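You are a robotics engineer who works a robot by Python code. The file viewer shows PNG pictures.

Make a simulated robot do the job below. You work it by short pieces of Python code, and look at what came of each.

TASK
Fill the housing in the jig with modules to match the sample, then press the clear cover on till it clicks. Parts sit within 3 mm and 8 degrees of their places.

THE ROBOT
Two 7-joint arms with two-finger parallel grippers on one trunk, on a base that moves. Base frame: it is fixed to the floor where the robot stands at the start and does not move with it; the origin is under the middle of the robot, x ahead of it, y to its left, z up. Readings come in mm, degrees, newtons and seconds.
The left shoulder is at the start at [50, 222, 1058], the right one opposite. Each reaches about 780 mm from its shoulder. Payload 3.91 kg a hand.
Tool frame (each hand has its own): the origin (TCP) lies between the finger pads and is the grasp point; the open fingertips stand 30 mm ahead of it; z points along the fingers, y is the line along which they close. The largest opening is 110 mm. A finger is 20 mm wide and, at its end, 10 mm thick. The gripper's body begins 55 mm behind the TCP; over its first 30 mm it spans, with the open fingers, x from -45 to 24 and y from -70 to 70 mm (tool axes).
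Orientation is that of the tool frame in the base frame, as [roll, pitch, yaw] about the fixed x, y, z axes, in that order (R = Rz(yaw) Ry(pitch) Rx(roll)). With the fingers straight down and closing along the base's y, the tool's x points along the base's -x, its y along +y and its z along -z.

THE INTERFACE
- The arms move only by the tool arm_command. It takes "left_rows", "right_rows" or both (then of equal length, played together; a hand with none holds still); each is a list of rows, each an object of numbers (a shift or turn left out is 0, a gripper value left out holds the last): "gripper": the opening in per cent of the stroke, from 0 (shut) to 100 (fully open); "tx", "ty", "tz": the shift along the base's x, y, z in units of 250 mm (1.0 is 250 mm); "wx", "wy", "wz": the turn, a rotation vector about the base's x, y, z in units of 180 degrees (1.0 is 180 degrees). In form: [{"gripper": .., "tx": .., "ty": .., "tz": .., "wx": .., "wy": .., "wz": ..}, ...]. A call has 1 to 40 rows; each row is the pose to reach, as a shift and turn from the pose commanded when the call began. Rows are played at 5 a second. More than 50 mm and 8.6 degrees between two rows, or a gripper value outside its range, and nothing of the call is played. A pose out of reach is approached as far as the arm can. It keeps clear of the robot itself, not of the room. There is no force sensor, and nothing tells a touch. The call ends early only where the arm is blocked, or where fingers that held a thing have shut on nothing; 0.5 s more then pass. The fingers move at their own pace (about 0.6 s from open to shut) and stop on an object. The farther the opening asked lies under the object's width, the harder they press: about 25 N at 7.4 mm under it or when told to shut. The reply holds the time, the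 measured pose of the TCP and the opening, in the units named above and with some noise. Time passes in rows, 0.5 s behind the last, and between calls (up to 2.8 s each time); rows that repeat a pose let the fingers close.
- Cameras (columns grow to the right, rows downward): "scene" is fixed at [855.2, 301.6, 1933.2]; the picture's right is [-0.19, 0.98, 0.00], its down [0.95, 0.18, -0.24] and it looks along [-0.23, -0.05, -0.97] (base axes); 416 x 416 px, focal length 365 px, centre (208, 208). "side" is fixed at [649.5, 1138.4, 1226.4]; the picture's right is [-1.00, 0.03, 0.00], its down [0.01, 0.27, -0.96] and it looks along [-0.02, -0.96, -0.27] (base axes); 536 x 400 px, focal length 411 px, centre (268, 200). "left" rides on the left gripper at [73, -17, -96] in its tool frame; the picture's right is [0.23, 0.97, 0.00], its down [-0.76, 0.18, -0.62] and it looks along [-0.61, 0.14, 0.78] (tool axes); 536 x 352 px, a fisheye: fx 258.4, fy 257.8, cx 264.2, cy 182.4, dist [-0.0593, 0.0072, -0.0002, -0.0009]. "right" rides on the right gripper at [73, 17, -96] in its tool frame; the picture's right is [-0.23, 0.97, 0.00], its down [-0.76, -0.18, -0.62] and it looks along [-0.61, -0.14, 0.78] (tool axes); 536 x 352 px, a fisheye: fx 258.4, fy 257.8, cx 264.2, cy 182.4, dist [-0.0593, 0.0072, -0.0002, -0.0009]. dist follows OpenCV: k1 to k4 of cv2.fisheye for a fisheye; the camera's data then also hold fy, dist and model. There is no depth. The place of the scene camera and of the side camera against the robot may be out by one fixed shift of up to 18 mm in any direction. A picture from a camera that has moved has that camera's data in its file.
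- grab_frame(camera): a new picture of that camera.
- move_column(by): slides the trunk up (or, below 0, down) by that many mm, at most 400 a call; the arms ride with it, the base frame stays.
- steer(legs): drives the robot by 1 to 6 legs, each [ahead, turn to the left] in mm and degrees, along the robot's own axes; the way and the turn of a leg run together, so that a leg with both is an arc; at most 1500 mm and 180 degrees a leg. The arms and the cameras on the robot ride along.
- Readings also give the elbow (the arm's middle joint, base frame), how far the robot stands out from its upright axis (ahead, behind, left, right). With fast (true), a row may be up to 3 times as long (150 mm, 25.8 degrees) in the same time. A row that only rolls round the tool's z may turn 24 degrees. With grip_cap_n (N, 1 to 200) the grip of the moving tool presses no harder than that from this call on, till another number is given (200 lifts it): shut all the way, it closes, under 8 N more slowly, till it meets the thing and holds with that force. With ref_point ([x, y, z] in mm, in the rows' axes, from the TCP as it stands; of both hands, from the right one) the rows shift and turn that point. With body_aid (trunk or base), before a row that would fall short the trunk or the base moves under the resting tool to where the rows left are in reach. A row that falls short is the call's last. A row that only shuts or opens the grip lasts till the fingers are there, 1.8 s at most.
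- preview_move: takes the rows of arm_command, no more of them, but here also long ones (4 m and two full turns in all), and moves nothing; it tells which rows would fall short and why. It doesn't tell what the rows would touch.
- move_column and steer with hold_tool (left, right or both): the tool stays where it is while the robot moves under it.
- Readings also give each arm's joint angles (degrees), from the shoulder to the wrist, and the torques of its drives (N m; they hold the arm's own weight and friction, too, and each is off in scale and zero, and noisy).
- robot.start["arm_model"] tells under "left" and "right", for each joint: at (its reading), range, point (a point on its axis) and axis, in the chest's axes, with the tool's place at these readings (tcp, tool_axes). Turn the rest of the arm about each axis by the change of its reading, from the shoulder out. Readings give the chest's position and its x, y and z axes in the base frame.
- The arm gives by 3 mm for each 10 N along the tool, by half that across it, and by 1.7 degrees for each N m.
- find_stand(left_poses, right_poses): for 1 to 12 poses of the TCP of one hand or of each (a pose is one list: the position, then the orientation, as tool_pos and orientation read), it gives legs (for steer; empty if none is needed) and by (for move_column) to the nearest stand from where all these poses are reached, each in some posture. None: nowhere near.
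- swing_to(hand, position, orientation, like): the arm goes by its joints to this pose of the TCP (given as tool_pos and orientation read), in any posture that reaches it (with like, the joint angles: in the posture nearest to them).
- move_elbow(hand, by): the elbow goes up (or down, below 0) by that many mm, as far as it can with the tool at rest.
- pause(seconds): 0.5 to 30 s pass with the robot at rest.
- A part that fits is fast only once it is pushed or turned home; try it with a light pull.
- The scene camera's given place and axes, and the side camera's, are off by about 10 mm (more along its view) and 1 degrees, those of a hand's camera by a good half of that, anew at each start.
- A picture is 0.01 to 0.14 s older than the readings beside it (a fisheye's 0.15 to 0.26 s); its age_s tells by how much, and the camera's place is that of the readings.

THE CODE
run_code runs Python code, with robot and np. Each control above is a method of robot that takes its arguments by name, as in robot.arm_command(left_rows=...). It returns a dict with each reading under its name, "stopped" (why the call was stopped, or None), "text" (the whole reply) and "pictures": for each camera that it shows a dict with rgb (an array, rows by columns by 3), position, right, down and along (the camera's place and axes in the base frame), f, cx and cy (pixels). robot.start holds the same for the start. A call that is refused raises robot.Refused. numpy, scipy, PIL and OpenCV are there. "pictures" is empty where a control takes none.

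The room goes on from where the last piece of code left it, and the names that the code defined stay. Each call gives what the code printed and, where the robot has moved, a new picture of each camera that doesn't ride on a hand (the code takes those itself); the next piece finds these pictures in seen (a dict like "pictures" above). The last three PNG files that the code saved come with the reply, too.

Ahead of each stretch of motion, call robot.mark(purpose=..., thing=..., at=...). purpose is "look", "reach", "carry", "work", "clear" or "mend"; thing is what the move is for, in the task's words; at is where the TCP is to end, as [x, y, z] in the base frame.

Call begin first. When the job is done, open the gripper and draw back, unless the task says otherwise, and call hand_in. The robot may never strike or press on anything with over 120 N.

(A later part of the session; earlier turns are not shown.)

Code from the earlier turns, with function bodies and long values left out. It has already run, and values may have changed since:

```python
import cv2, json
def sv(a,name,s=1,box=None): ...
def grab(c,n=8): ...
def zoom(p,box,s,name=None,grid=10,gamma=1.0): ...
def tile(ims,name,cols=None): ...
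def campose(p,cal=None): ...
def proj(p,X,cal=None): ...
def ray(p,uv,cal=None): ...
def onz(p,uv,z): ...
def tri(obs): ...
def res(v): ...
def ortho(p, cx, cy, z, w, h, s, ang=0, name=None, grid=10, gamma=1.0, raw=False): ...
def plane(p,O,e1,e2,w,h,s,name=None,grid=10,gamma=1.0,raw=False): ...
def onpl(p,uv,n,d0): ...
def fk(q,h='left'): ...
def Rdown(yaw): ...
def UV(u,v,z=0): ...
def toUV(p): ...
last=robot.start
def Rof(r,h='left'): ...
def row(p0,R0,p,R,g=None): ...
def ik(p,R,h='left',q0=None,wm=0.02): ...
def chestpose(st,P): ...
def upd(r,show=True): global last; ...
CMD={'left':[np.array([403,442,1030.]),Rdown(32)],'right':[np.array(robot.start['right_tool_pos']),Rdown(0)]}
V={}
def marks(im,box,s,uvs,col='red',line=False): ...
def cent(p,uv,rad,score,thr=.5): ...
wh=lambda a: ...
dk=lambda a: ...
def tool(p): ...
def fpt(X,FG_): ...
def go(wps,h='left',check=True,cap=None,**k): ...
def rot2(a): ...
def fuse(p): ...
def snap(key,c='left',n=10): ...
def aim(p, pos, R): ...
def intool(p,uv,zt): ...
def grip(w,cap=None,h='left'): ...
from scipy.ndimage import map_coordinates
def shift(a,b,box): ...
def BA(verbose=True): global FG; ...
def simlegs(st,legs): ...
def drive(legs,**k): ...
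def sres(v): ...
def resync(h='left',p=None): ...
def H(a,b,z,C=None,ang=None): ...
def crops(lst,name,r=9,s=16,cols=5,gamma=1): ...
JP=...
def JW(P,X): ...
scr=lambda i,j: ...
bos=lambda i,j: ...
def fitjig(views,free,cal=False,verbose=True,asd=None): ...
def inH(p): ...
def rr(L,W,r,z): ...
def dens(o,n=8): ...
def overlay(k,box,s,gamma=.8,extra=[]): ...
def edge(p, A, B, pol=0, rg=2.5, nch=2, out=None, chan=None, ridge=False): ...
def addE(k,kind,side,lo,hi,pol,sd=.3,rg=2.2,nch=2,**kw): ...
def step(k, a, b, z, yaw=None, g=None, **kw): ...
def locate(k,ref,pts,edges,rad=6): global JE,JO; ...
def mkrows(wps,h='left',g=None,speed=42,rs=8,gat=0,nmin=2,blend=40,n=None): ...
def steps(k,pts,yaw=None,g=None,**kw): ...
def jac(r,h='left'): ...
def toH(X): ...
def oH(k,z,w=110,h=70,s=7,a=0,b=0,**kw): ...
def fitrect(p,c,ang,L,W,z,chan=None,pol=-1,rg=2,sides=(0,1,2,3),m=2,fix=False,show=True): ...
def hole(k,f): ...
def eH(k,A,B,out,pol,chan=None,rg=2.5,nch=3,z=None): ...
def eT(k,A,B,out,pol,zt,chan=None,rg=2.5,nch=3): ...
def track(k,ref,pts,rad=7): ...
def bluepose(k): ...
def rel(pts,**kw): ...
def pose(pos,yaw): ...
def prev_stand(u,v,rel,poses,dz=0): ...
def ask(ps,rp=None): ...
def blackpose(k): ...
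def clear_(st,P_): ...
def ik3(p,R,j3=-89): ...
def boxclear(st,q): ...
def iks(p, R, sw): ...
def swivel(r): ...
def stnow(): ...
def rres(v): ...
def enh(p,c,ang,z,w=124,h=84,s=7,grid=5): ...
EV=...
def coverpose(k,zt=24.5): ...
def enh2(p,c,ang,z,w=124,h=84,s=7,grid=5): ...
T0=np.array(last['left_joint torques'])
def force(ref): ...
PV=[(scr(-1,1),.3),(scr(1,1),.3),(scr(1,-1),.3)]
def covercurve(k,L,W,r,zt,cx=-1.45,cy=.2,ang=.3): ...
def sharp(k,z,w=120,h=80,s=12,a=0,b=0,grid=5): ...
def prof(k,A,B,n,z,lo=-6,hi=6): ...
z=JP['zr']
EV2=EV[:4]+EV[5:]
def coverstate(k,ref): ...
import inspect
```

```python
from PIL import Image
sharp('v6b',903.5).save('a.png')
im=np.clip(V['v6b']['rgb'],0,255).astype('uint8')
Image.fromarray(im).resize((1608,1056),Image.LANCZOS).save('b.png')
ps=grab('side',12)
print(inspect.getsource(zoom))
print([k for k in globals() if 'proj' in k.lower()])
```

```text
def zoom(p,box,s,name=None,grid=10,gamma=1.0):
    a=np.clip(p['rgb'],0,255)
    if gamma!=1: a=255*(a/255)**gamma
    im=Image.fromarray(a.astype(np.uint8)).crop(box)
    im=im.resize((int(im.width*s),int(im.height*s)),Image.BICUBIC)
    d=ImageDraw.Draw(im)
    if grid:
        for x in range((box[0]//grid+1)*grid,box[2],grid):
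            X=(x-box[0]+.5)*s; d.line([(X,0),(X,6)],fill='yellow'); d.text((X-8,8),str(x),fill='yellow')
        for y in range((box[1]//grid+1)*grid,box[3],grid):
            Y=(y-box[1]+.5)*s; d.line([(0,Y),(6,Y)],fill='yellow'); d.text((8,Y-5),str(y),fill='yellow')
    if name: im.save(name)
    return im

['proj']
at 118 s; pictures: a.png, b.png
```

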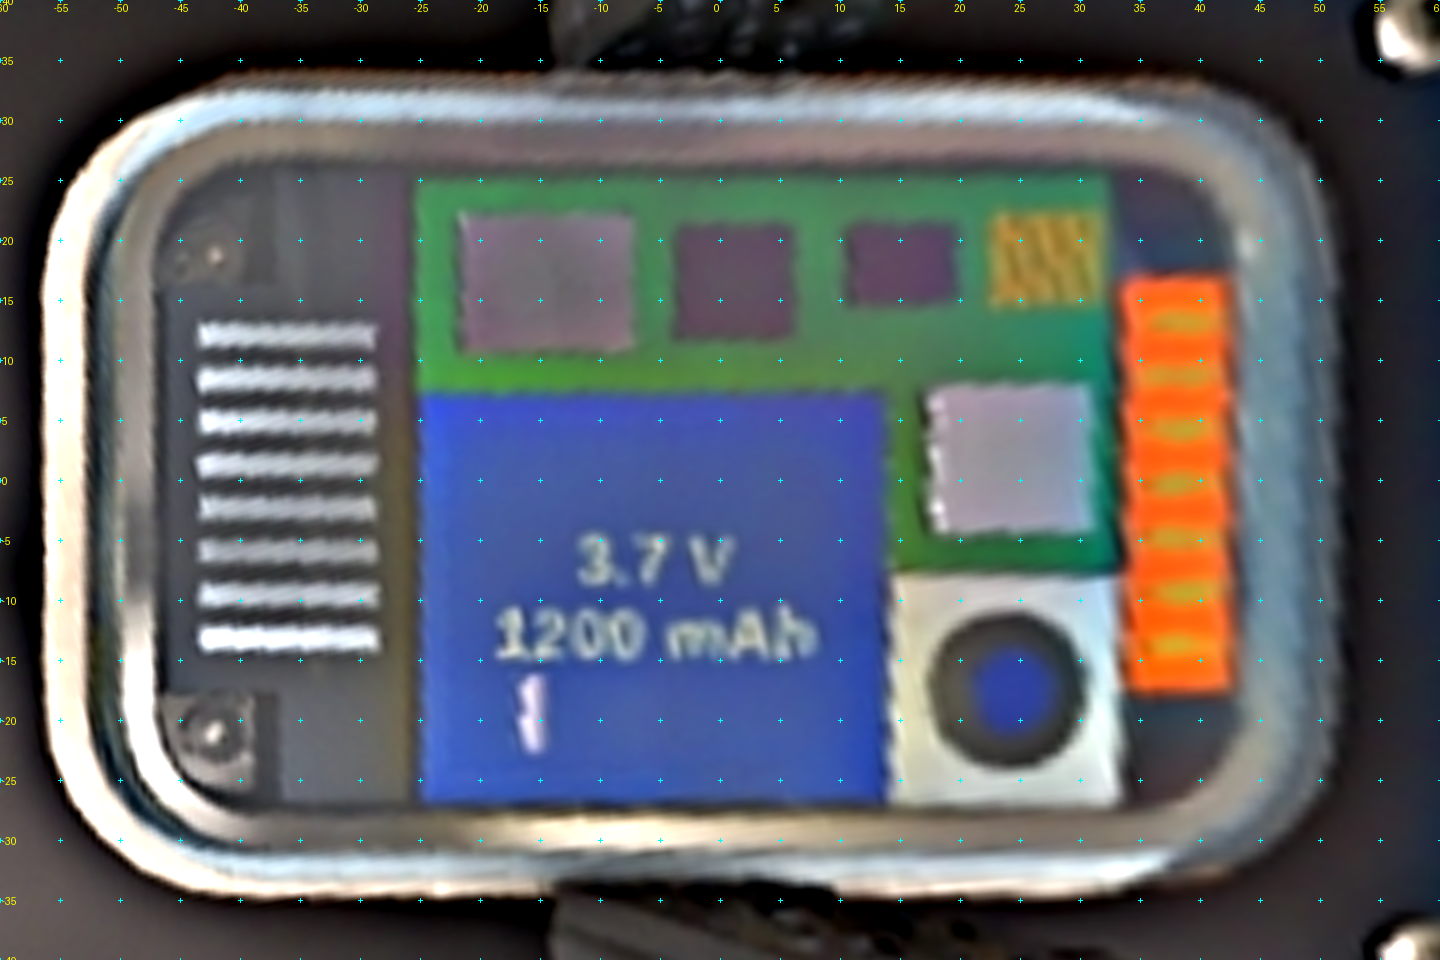

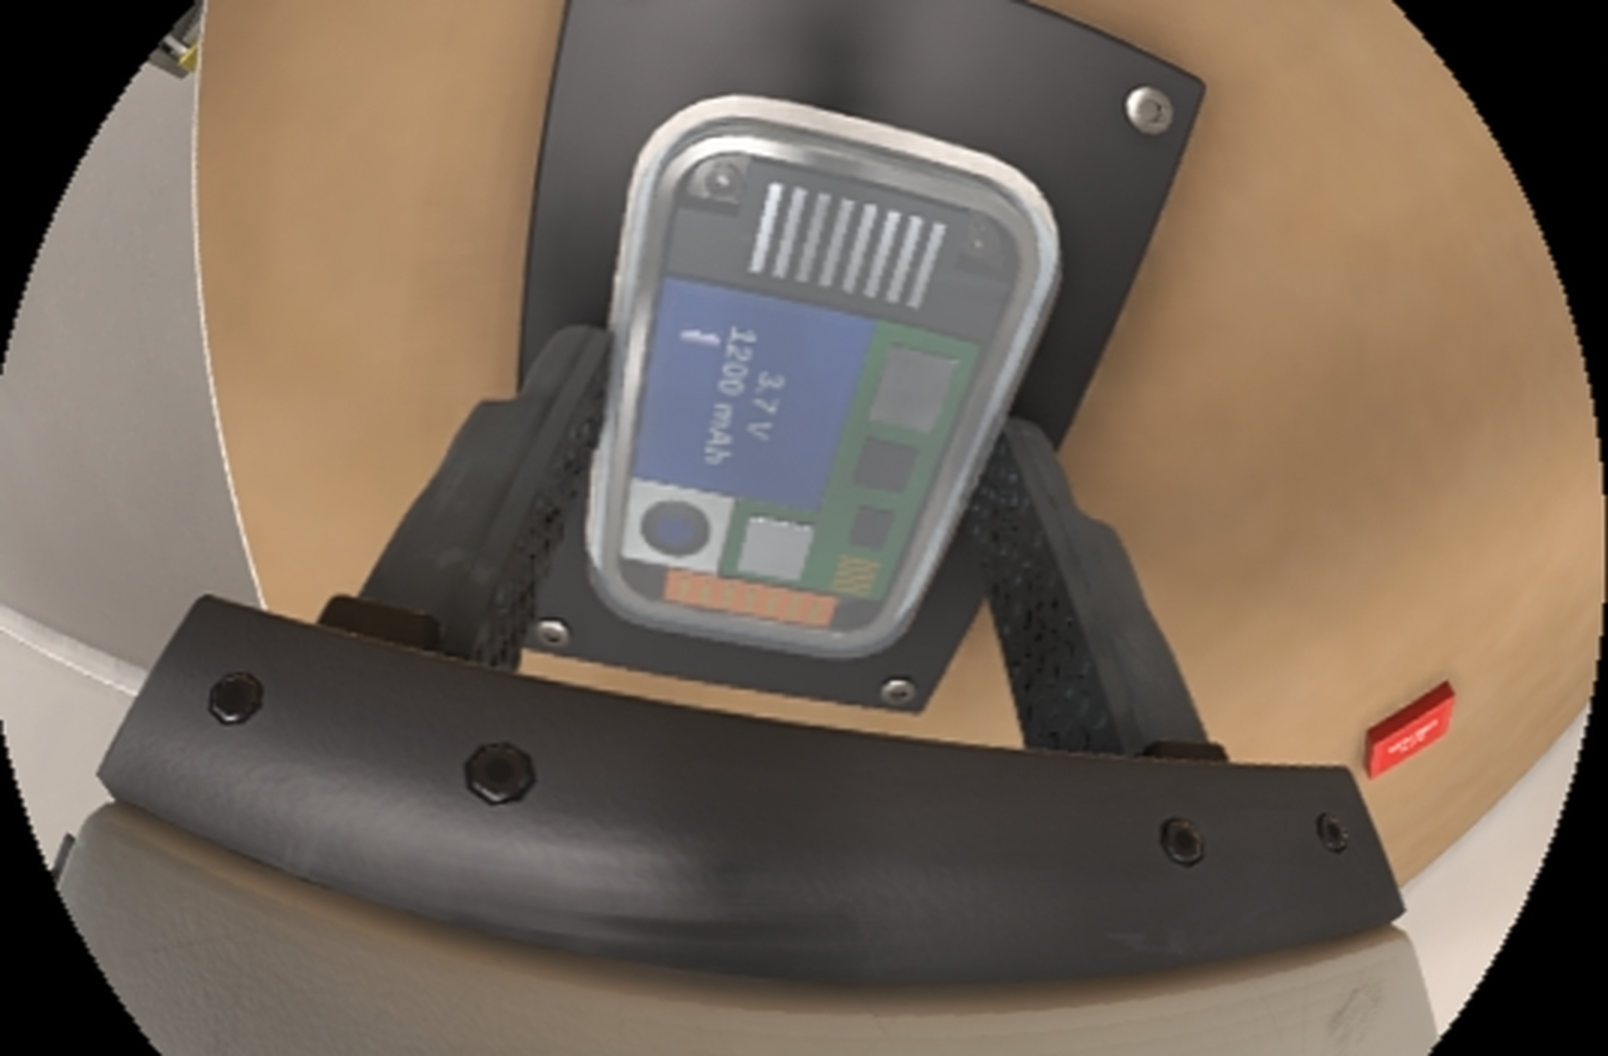

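```python
print(JP)
c=CMD['left'][0]
robot.mark(purpose='work',thing='clear cover',at=[float(c[0]),float(c[1]),float(c[2]-2)])
r=rel([(0.5,0,-0.6),(0.6,0,-6.0)],speed=6,cap=25)
print(r['stopped'],r['left_tool_pos'],r['left_orientation'],r['left_width'])
snap('v7');coverstate('v7','v6')
sharp('v7',903.5).save('a.png')
```

```text
{'x': np.float64(635.9039644644671), 'y': np.float64(6.829887322112763), 'ang': np.float64(-73.08327120960872), 'sa': np.float64(74.10208076095108), 'sb': np.float64(43.95559811524341), 'zs': np.float64(889.6534083883273), 'ba': np.float64(40.07255123602225), 'bb': np.float64(21.51427419043754), 'zb': np.float64(893.5051683174538), 'Li': np.float64(46.73795408466038), 'Wi': np.float64(28.146963988035427), 'w': np.float64(3.367656790614823), 'zr': np.float64(900.2497040395216), 'zf': np.float64(888.9117515715938), 'Lp': np.float64(85.11083675427317), 'Wp': np.float64(55.00072426093491), 'zp': np.float64(887.3007598604265)}
{'stopped': None, 't': 118.8, 'left_tool_pos': [634.7, 8.4, 926.7], 'left_orientation': [179.9, 0.2, 106.9], 'left_width': 66.4, 'left_joint angles': [138.8, 55.2, -111.0, 136.1, 122.8, -85.6, 42.0], 'left_joint torques': [2.48, -5.18, 0.95, -0.29, -0.18, 0.44, -0.08], 'robot x, y, heading': [311.2, 44.4, -40.6], 'chest position': [310.4, 46.0, 991.9]}
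None [634.7, 8.4, 926.7] [179.9, 0.2, 106.9] 66.4
v7 cam [633.71   7.99 927.72] read [634.7   8.4 926.7] cmd [635.71   8.26 922.8 ]
track [-1.15  0.35] 1.0; track [-0.95  0.3 ] 0.98; track [-1.25  0.05] 0.95; 
 rms 0.95
v7 [ 0.87  0.31 -0.11 -0.21  0.18  0.46] (-0.0,0.1) (-0.2,0.0) (0.1,0.2)
     plate-b[-0.2 -0.5] plate+b[-0.2 -0.1] plate+a[ 0.1 -0.3] plate+b[-0.2 -0.1] in-b[0.7 0.6] in-a[0.3]
v7 (array([ -1.73,  -0.12, 927.22]), array([-0.18, -0.34,  0.33]))
v7 {'far': array([-52.88, -52.78, -52.86]), 'near': array([50.3 , 50.05, 50.04]), 'right': array([32.95, 33.37, 33.69, 33.53]), 'left': array([-32.99, -32.97, -32.69, -32.97])}
force [-2.77  0.97 18.31]
far silhouette [54.24 54.15 54.14] cam [ -66.59  -15.63 1015.92]
at 119 s; pictures: scene, side, a.png
```

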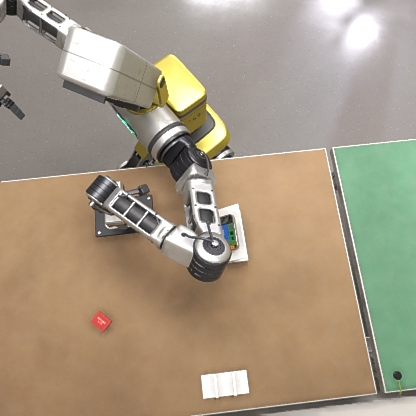

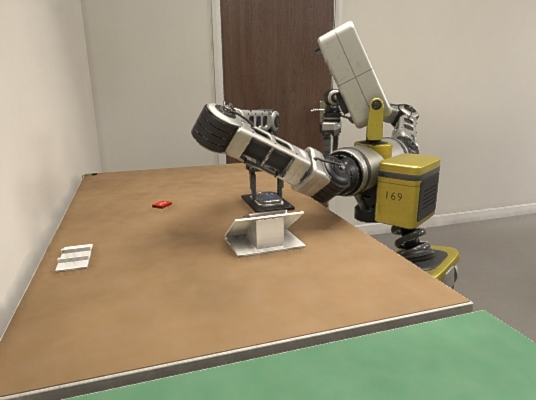

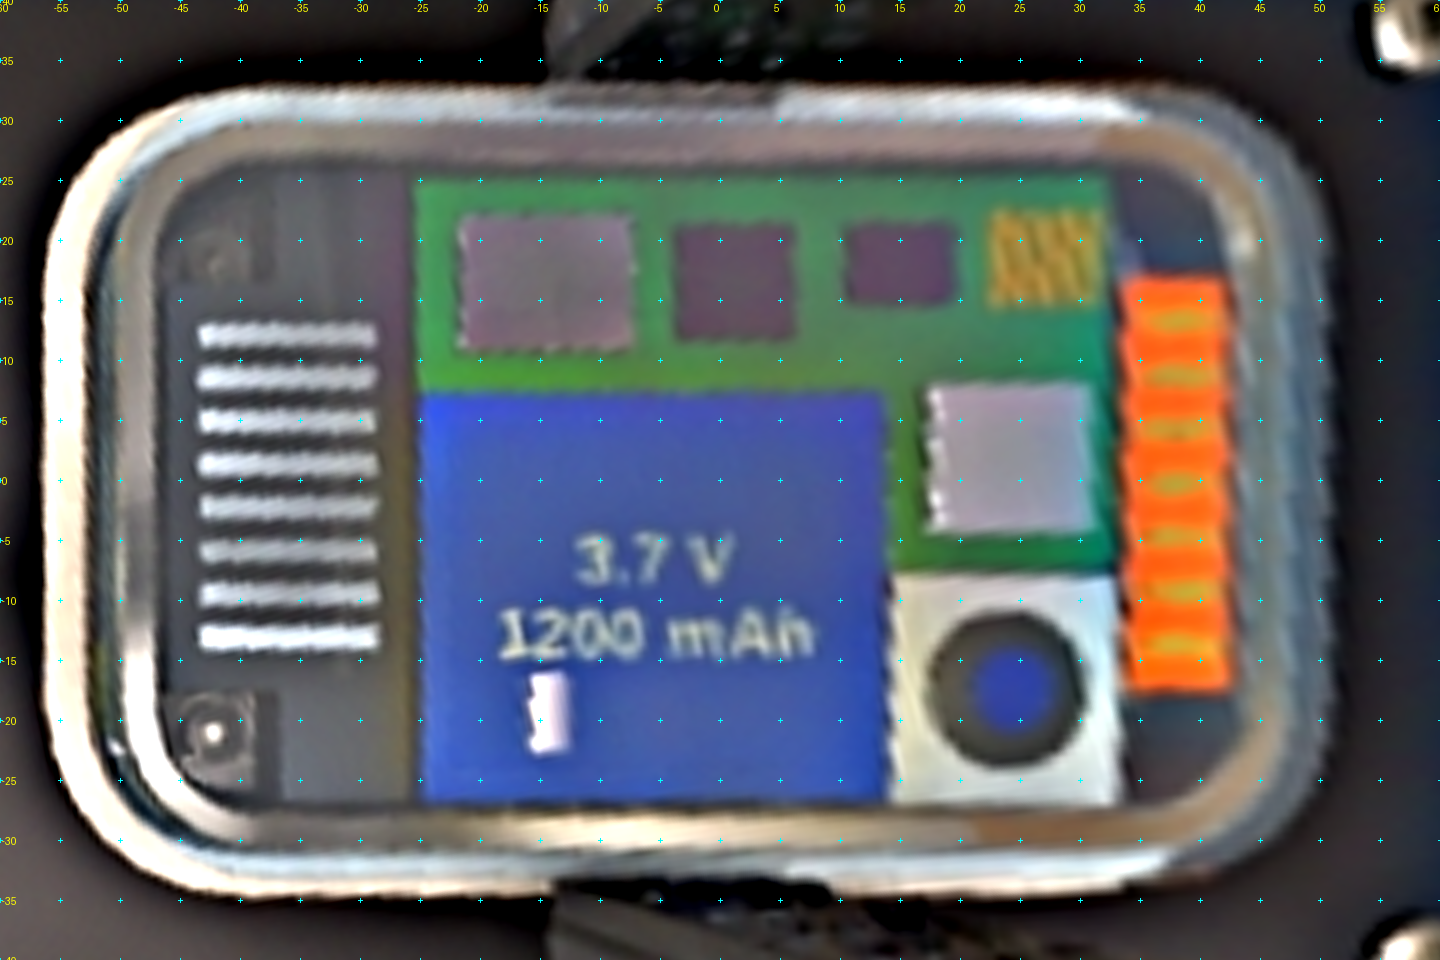

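```python
r=rel([(0,0,-5.5)],speed=7)
snap('v8');coverstate('v8','v7')
sharp('v8',903.5).save('a.png')
```

```text
{'stopped': None, 't': 119.9, 'left_tool_pos': [634.7, 8.3, 926.4], 'left_orientation': [179.9, 0.1, 106.9], 'left_width': 66.4, 'left_joint angles': [138.6, 55.1, -111.0, 136.0, 122.7, -85.7, 42.0], 'left_joint torques': [0.5, -5.67, -0.89, 1.88, -0.21, 0.78, -0.07], 'robot x, y, heading': [311.2, 44.4, -40.6], 'chest position': [310.0, 46.2, 991.9]}
v8 cam [634.09   6.67 927.57] read [634.7   8.3 926.4] cmd [635.71   8.26 917.3 ]
track [ 0.65 -0.  ] 1.0; track [ 0.4 -0.1] 0.98; track [0.8 0.2] 0.95; 
 rms 0.93
v8 [ 0.48  0.98 -0.09 -0.21  0.12  0.44] (-0.0,0.1) (0.1,0.1) (-0.2,-0.1)
     plate-b[-0.1 -0.5] plate+b[-0.2 -0.1] plate+a[-0.  -0.3] plate+b[-0.1 -0.1] in-b[0.7 0.7] in-a[0.2]
v8 (array([ -1.72,  -0.23, 927.05]), array([-0.06, -0.28,  0.34]))
v8 {'far': array([-53.06, -53.05, -53.14]), 'near': array([50.35, 50.1 , 50.04]), 'right': array([33.01, 33.43, 33.69, 33.53]), 'left': array([-32.99, -32.91, -32.69, -32.97])}
force [-3.9   1.96 29.77]
far silhouette [54.25 54.15 54.14] cam [ -66.47  -15.95 1015.79]
at 120 s; pictures: scene, side, a.png
```

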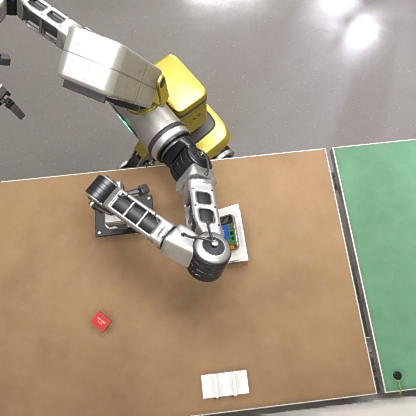

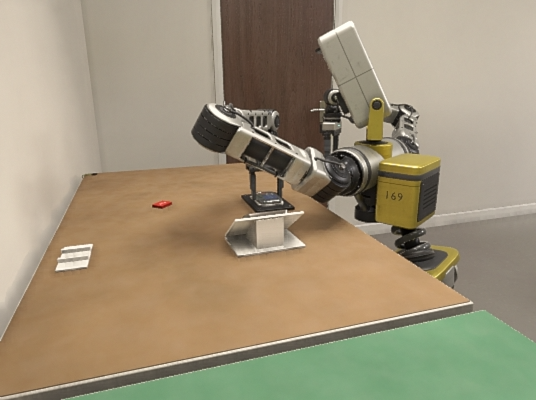

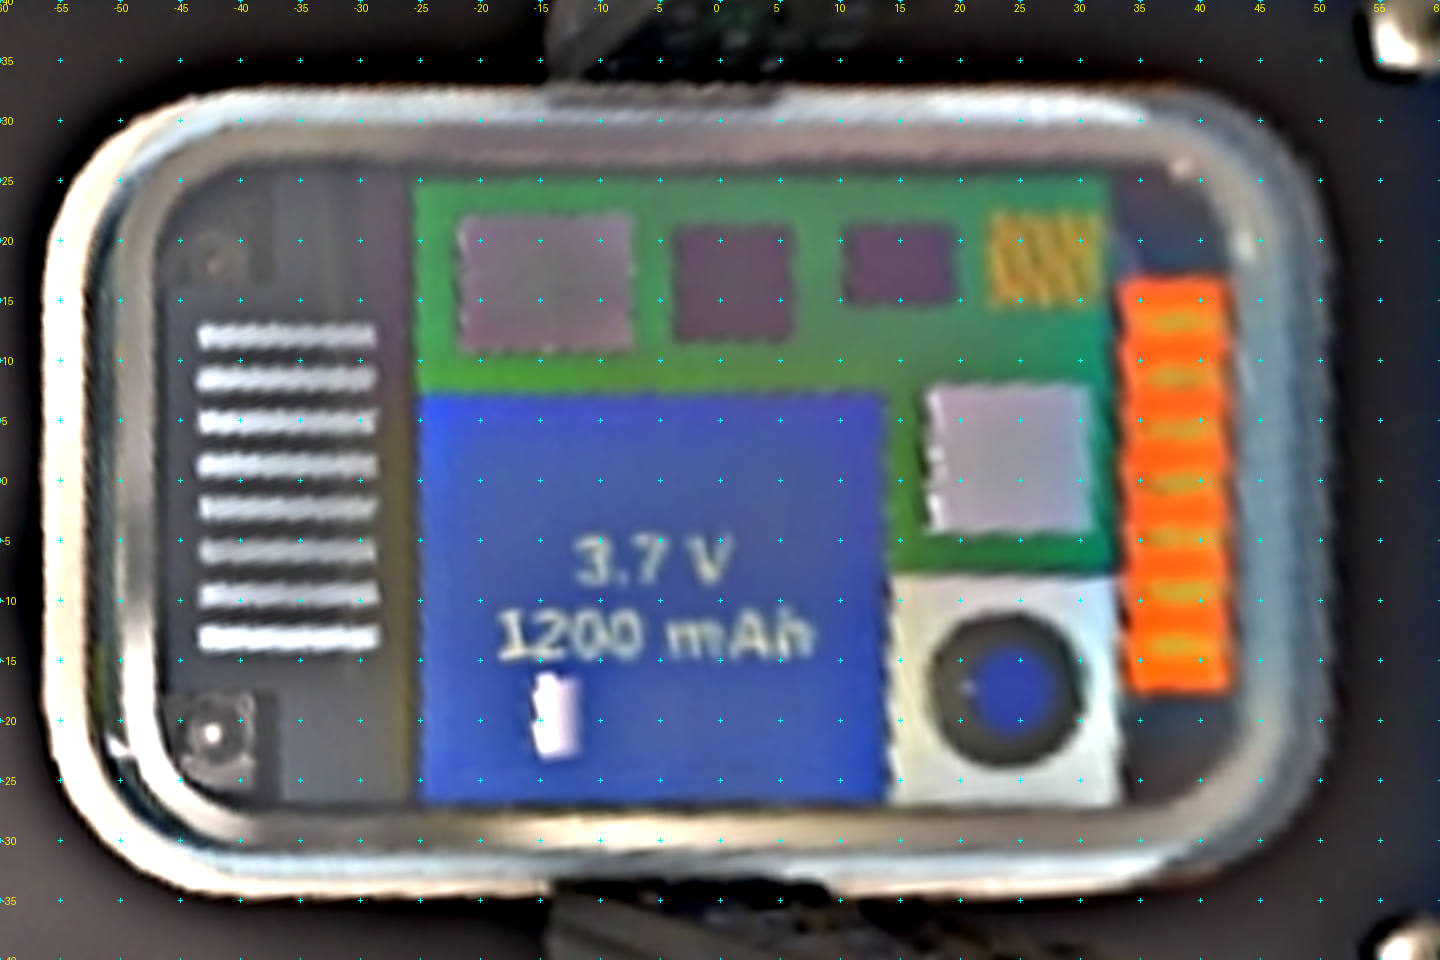

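```python
c=CMD['left'][0]
robot.mark(purpose='work',thing='clear cover',at=[float(c[0]),float(c[1]),928.0])
r=rel([(0,0,931.0-c[2])],speed=12)
snap('v9');coverstate('v9','v8')
sharp('v9',903.5).save('a.png')
```

```text
{'stopped': None, 't': 121.2, 'left_tool_pos': [634.7, 8.5, 929.3], 'left_orientation': [-180.0, -0.3, 106.7], 'left_width': 66.4, 'left_joint angles': [138.7, 54.9, -110.5, 135.5, 123.6, -86.4, 41.8], 'left_joint torques': [7.61, -3.64, 3.51, -3.08, -0.03, -0.11, -0.08], 'robot x, y, heading': [311.2, 44.4, -40.6], 'chest position': [310.9, 44.6, 992.8]}
v9 cam [633.96   8.08 930.18] read [634.7   8.5 929.3] cmd [635.71   8.26 931.  ]
track [-0.6  0.1] 1.0; track [0.3 0.4] 0.98; track [ 0.25 -0.15] 0.98; 
 rms 1.13
v9 [ 0.98  0.24 -0.42 -0.08  0.25  0.41] (-0.0,0.1) (-0.0,0.1) (0.0,0.0)
     plate-b[-0.2 -0.7] plate+b[-0.2 -0.1] plate+a[ 0.1 -0.3] plate+b[-0.2 -0.2] in-b[0.9 0.8] in-a[0.2]
v9 (array([ -1.91,   0.01, 929.24]), array([-0.23,  0.19,  0.22]))
v9 {'far': array([-53.24, -53.24, -53.23]), 'near': array([50.26, 50.15, 50.09]), 'right': array([32.49, 33.62, 33.8 , 33.85]), 'left': array([-32.99, -32.97, -32.74, -32.88])}
force [-0.35 -0.38 -0.48]
far silhouette [55.85 55.66 55.67] cam [ -65.96  -15.3  1018.58]
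at 121 s; pictures: scene, side, a.png
```

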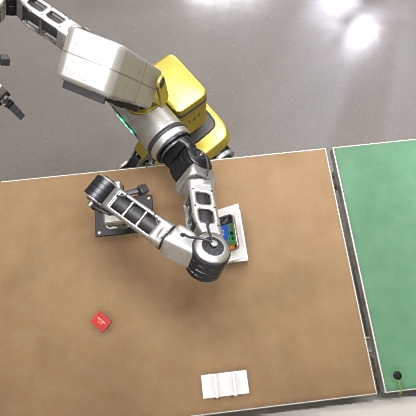

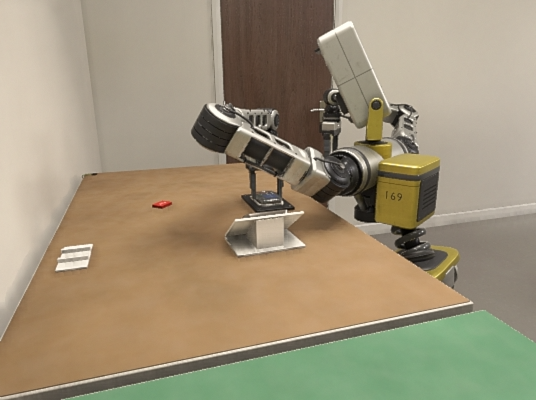

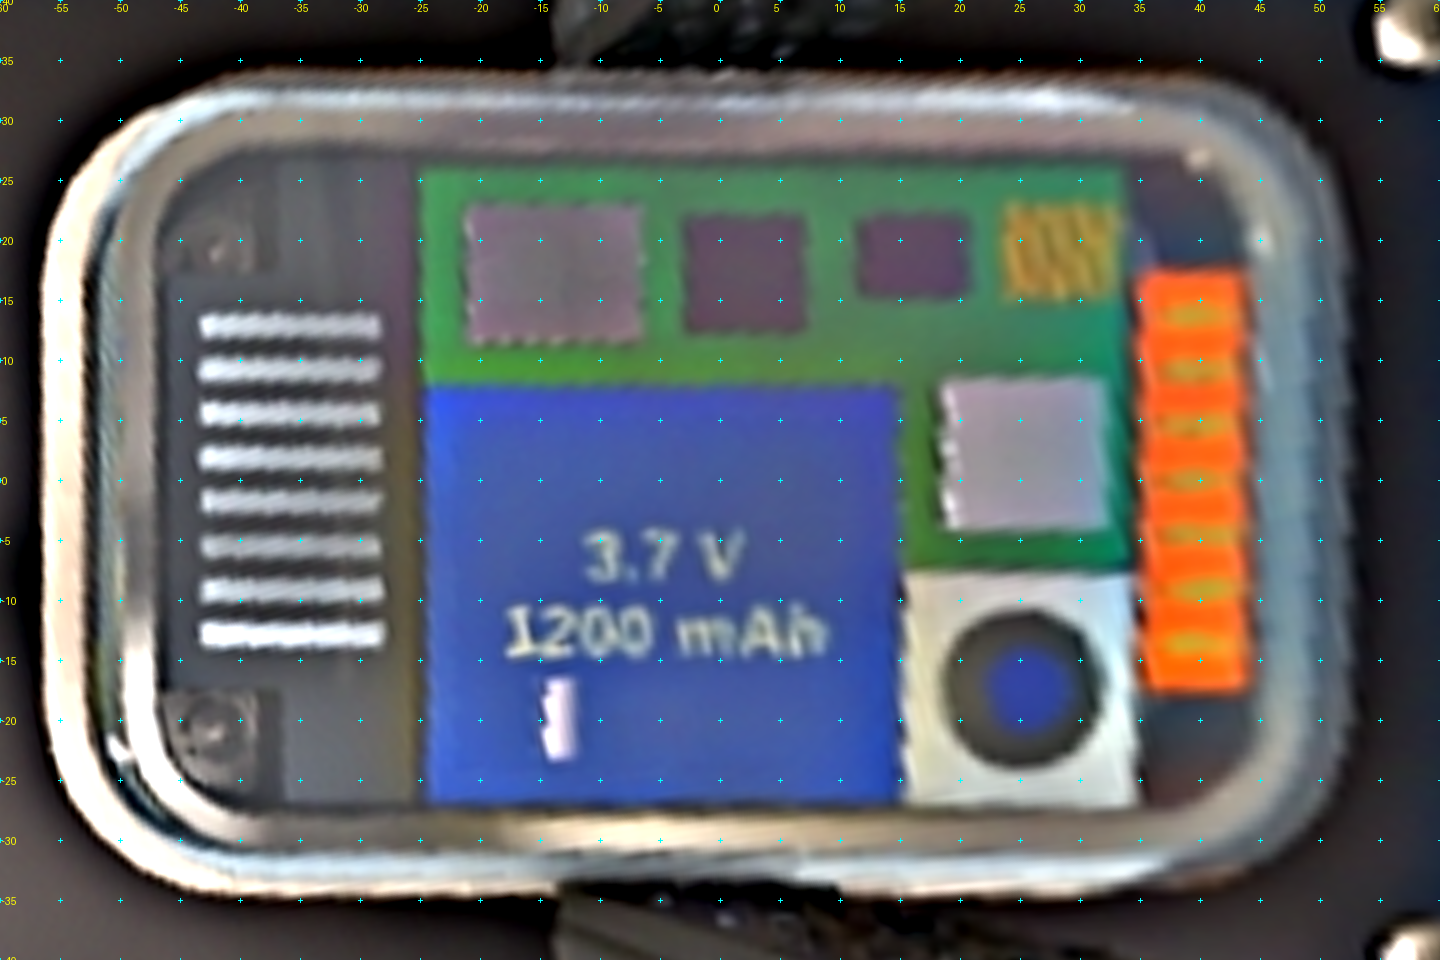

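```python
import cv2
def shift(k0,k1,box):
    a=cv2.cvtColor(np.clip(V[k0]['rgb'],0,255).astype('float32'),cv2.COLOR_RGB2GRAY);b=cv2.cvtColor(np.clip(V[k1]['rgb'],0,255).astype('float32'),cv2.COLOR_RGB2GRAY)
    x0,y0,x1,y1=box
    M=np.array([[1,0,x0],[0,1,y0]],'float32')
    cc,M=cv2.findTransformECC(a[y0:y1,x0:x1],b,M,cv2.MOTION_TRANSLATION,(3,200,1e-6),None,1)
    return np.round([M[0,2]-x0,M[1,2]-y0],2)
B={'grille':(245,58,320,105),'lens':(210,162,242,190),'chips':(280,112,322,185),'orange':(218,186,282,211),'text':(230,112,262,158),'cover near':(235,26,345,70),'screw1':(372,26,394,48),'screw2':(290,222,309,237),'screw3':(178,204,192,216),'red':(452,224,488,262)}
for pr in (('v6b','v7'),('v7','v8'),('v8','v9')):
    print(pr,{n:shift(*pr,b).tolist() for n,b in B.items()})
d=np.clip(128+4*(V['v9']['rgb'].astype(float)-V['v8']['rgb']),0,255).astype('uint8')
Image.fromarray(d).resize((1608,1056),Image.LANCZOS).save('a.png')
```

```text
('v6b', 'v7') {'grille': [0.8500000238418579, 0.20000000298023224], 'lens': [0.009999999776482582, 1.1399999856948853], 'chips': [0.4000000059604645, 0.9399999976158142], 'orange': [0.23999999463558197, 1.2100000381469727], 'text': [0.3199999928474426, 1.3700000047683716], 'cover near': [0.7200000286102295, -0.38999998569488525], 'screw1': [2.0, -0.05000000074505806], 'screw2': [0.3799999952316284, 1.2599999904632568], 'screw3': [-0.75, 0.7200000286102295], 'red': [0.44999998807907104, 0.6499999761581421]}
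('v7', 'v8') {'grille': [0.05000000074505806, 0.05000000074505806], 'lens': [-0.05000000074505806, 0.20999999344348907], 'chips': [0.029999999329447746, 0.09000000357627869], 'orange': [-0.1599999964237213, 0.20999999344348907], 'text': [-0.15000000596046448, 0.5], 'cover near': [0.03999999910593033, -0.009999999776482582], 'screw1': [0.10000000149011612, 0.019999999552965164], 'screw2': [-0.009999999776482582, 0.09000000357627869], 'screw3': [0.2199999988079071, 0.550000011920929], 'red': [0.09000000357627869, 0.25]}
('v8', 'v9') {'grille': [-0.029999999329447746, -0.03999999910593033], 'lens': [-0.07000000029802322, 0.05999999865889549], 'chips': [-0.5199999809265137, -0.019999999552965164], 'orange': [-0.10999999940395355, 0.07000000029802322], 'text': [-0.3100000023841858, -0.019999999552965164], 'cover near': [-0.28999999165534973, 0.09000000357627869], 'screw1': [-2.6600000858306885, -0.3100000023841858], 'screw2': [-0.2800000011920929, -1.2200000286102295], 'screw3': [0.4699999988079071, -1.1699999570846558], 'red': [-0.4000000059604645, -0.6899999976158142]}
at 121 s; pictures: a.png
```

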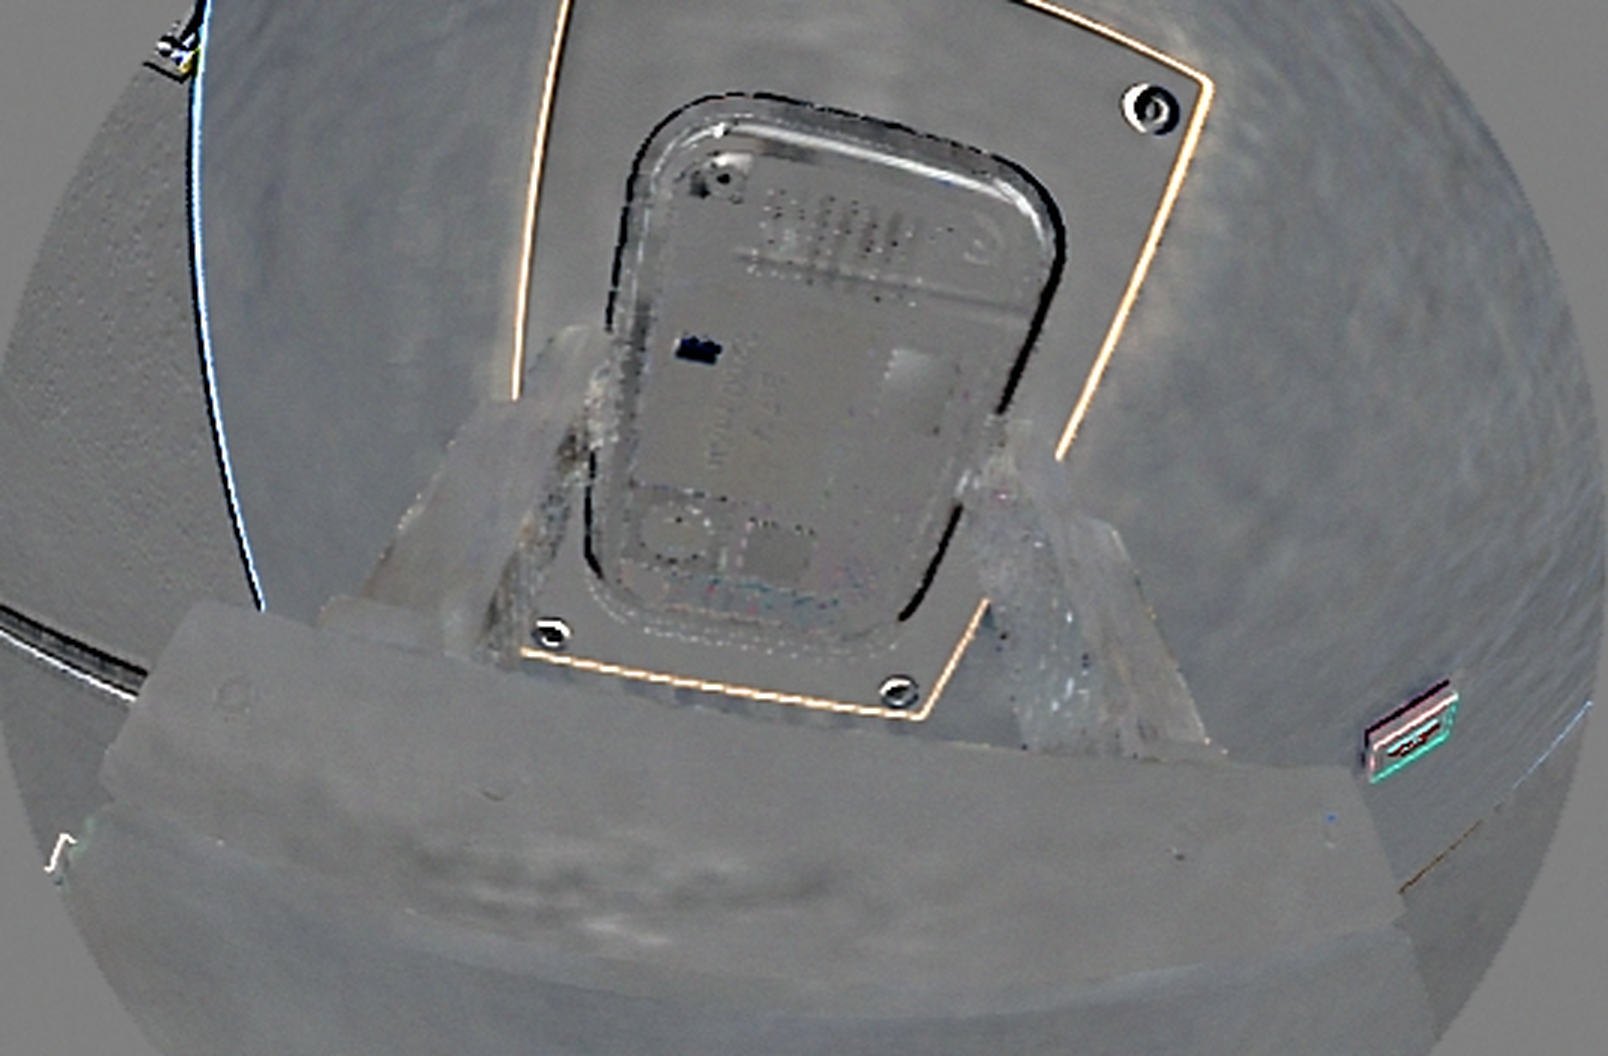

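```python
c=CMD['left'][0]
robot.mark(purpose='work',thing='clear cover',at=[float(c[0]),float(c[1]),927.0])
r=rel([(0,0,926.3-c[2])],speed=8)
snap('v10');coverstate('v10','v9')
print({n:[round(float(x),2) for x in shift('v8','v10',b)] for n,b in B.items()})
c,R=CMD['left']
for d in ([0,0,110],[10,-40,120],[0,-60,130]):
    print(d,robot.preview_move(left_rows=mkrows([(c+[0,0,40],R),(c+d,R)],'left'))['text'][:200])
```

```text
{'stopped': None, 't': 122.3, 'left_tool_pos': [635.8, 7.8, 927.9], 'left_orientation': [179.9, 0.1, 106.9], 'left_width': 66.4, 'left_joint angles': [138.4, 55.1, -110.6, 136.0, 122.8, -85.9, 42.1], 'left_joint torques': [5.29, -4.06, 2.63, -2.61, 0.04, 0.0, -0.11], 'robot x, y, heading': [311.2, 44.4, -40.6], 'chest position': [310.7, 44.8, 993.0]}
v10 cam [634.84   6.55 927.95] read [635.8   7.8 927.9] cmd [635.71   8.26 926.3 ]
track [1.15 0.65] 1.0; track [1.35 0.65] 0.97; track [1.4 0.6] 0.99; 
 rms 0.67
v10 [-0.12  1.18 -0.64 -0.08  0.17  0.41] (0.0,0.0) (0.0,-0.1) (-0.1,-0.0)
     plate-b[-0.2 -0.2] plate+b[-0.2 -0.1] plate+a[ 0.  -0.4] plate+b[-0.2 -0.1] in-b[0.4 0.4] in-a[0.1]
v10 (array([ -1.74,  -0.01, 927.27]), array([-0.1 , -0.14,  0.27]))
v10 {'far': array([-53.24, -53.24, -53.23]), 'near': array([50.3 , 50.1 , 50.09]), 'right': array([32.88, 33.43, 33.74, 33.53]), 'left': array([-33.05, -33.07, -32.85, -33.07])}
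force [-0.63  0.19  5.14]
far silhouette [54.43 54.34 54.33] cam [ -66.29  -15.59 1016.19]
{'grille': [-0.07, -0.05], 'lens': [-0.09, 0.13], 'chips': [-0.24, 0.11], 'orange': [-0.12, 0.12], 'text': [-0.29, 0.17], 'cover near': [-0.09, -0.12], 'screw1': [-0.74, -0.34], 'screw2': [-0.11, -0.02], 'screw3': [-0.18, 0.05], 'red': [-0.12, -0.44]}
[0, 0, 110] every row is in reach
[10, -40, 120] every row is in reach
[0, -60, 130] every row is in reach
at 122 s; pictures: scene, side
```

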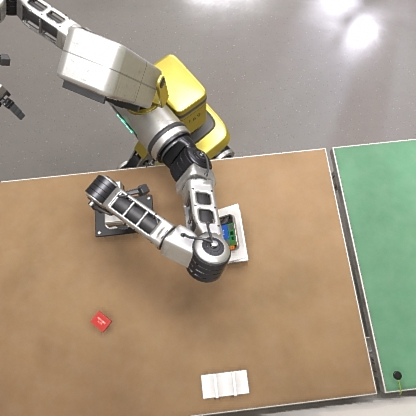

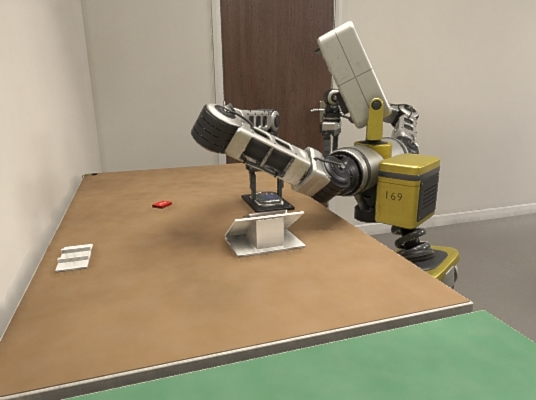

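```python
c,R=CMD['left'];c=c.copy()
tg=c+[8,-25,150]
print(robot.preview_move(left_rows=mkrows([(c+[0,0,50],R),(tg,R)],'left'))['text'][:200])
robot.mark(purpose='clear',thing='clear cover',at=[float(x) for x in tg])
grip(88)
r=go([(c+[0,0,50],R),(tg,R)],g=110)
snap('fin')
zoom(V['fin'],(150,0,400,200),6,'a.png')
Image.fromarray(np.clip(V['fin']['rgb'],0,255).astype('uint8')).resize((1608,1056),Image.LANCZOS).save('b.png')
zoom(grab('side',12),(200,150,340,270),9,'c.png')
```

```text
every row is in reach
{'stopped': None, 't': 122.9, 'left_tool_pos': [635.6, 7.0, 924.7], 'left_orientation': [179.7, 0.2, 106.8], 'left_width': 88.5, 'left_joint angles': [138.3, 55.1, -110.7, 136.3, 122.4, -85.6, 42.3], 'left_joint torques': [6.29, -4.33, 3.35, -3.28, 0.14, -0.22, -0.09], 'robot x, y, heading': [311.2, 44.4, -40.6], 'chest position': [310.9, 44.6, 992.8]}
{'stopped': None, 't': 124.8, 'left_tool_pos': [642.0, -16.8, 1075.1], 'left_orientation': [179.7, 0.1, 106.8], 'left_width': 110.0, 'left_joint angles': [148.6, 44.5, -102.6, 109.8, 138.7, -103.6, 33.9], 'left_joint torques': [6.74, -3.62, 3.29, -4.11, 0.05, -0.15, -0.04], 'robot x, y, heading': [311.2, 44.4, -40.6], 'chest position': [310.9, 44.5, 992.4]}
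fin cam [ 642.66  -17.71 1075.6 ] read [ 642.   -16.8 1075.1] cmd [ 643.71  -16.74 1076.3 ]
at 125 s; pictures: scene, side, a.png, b.png, c.png
```

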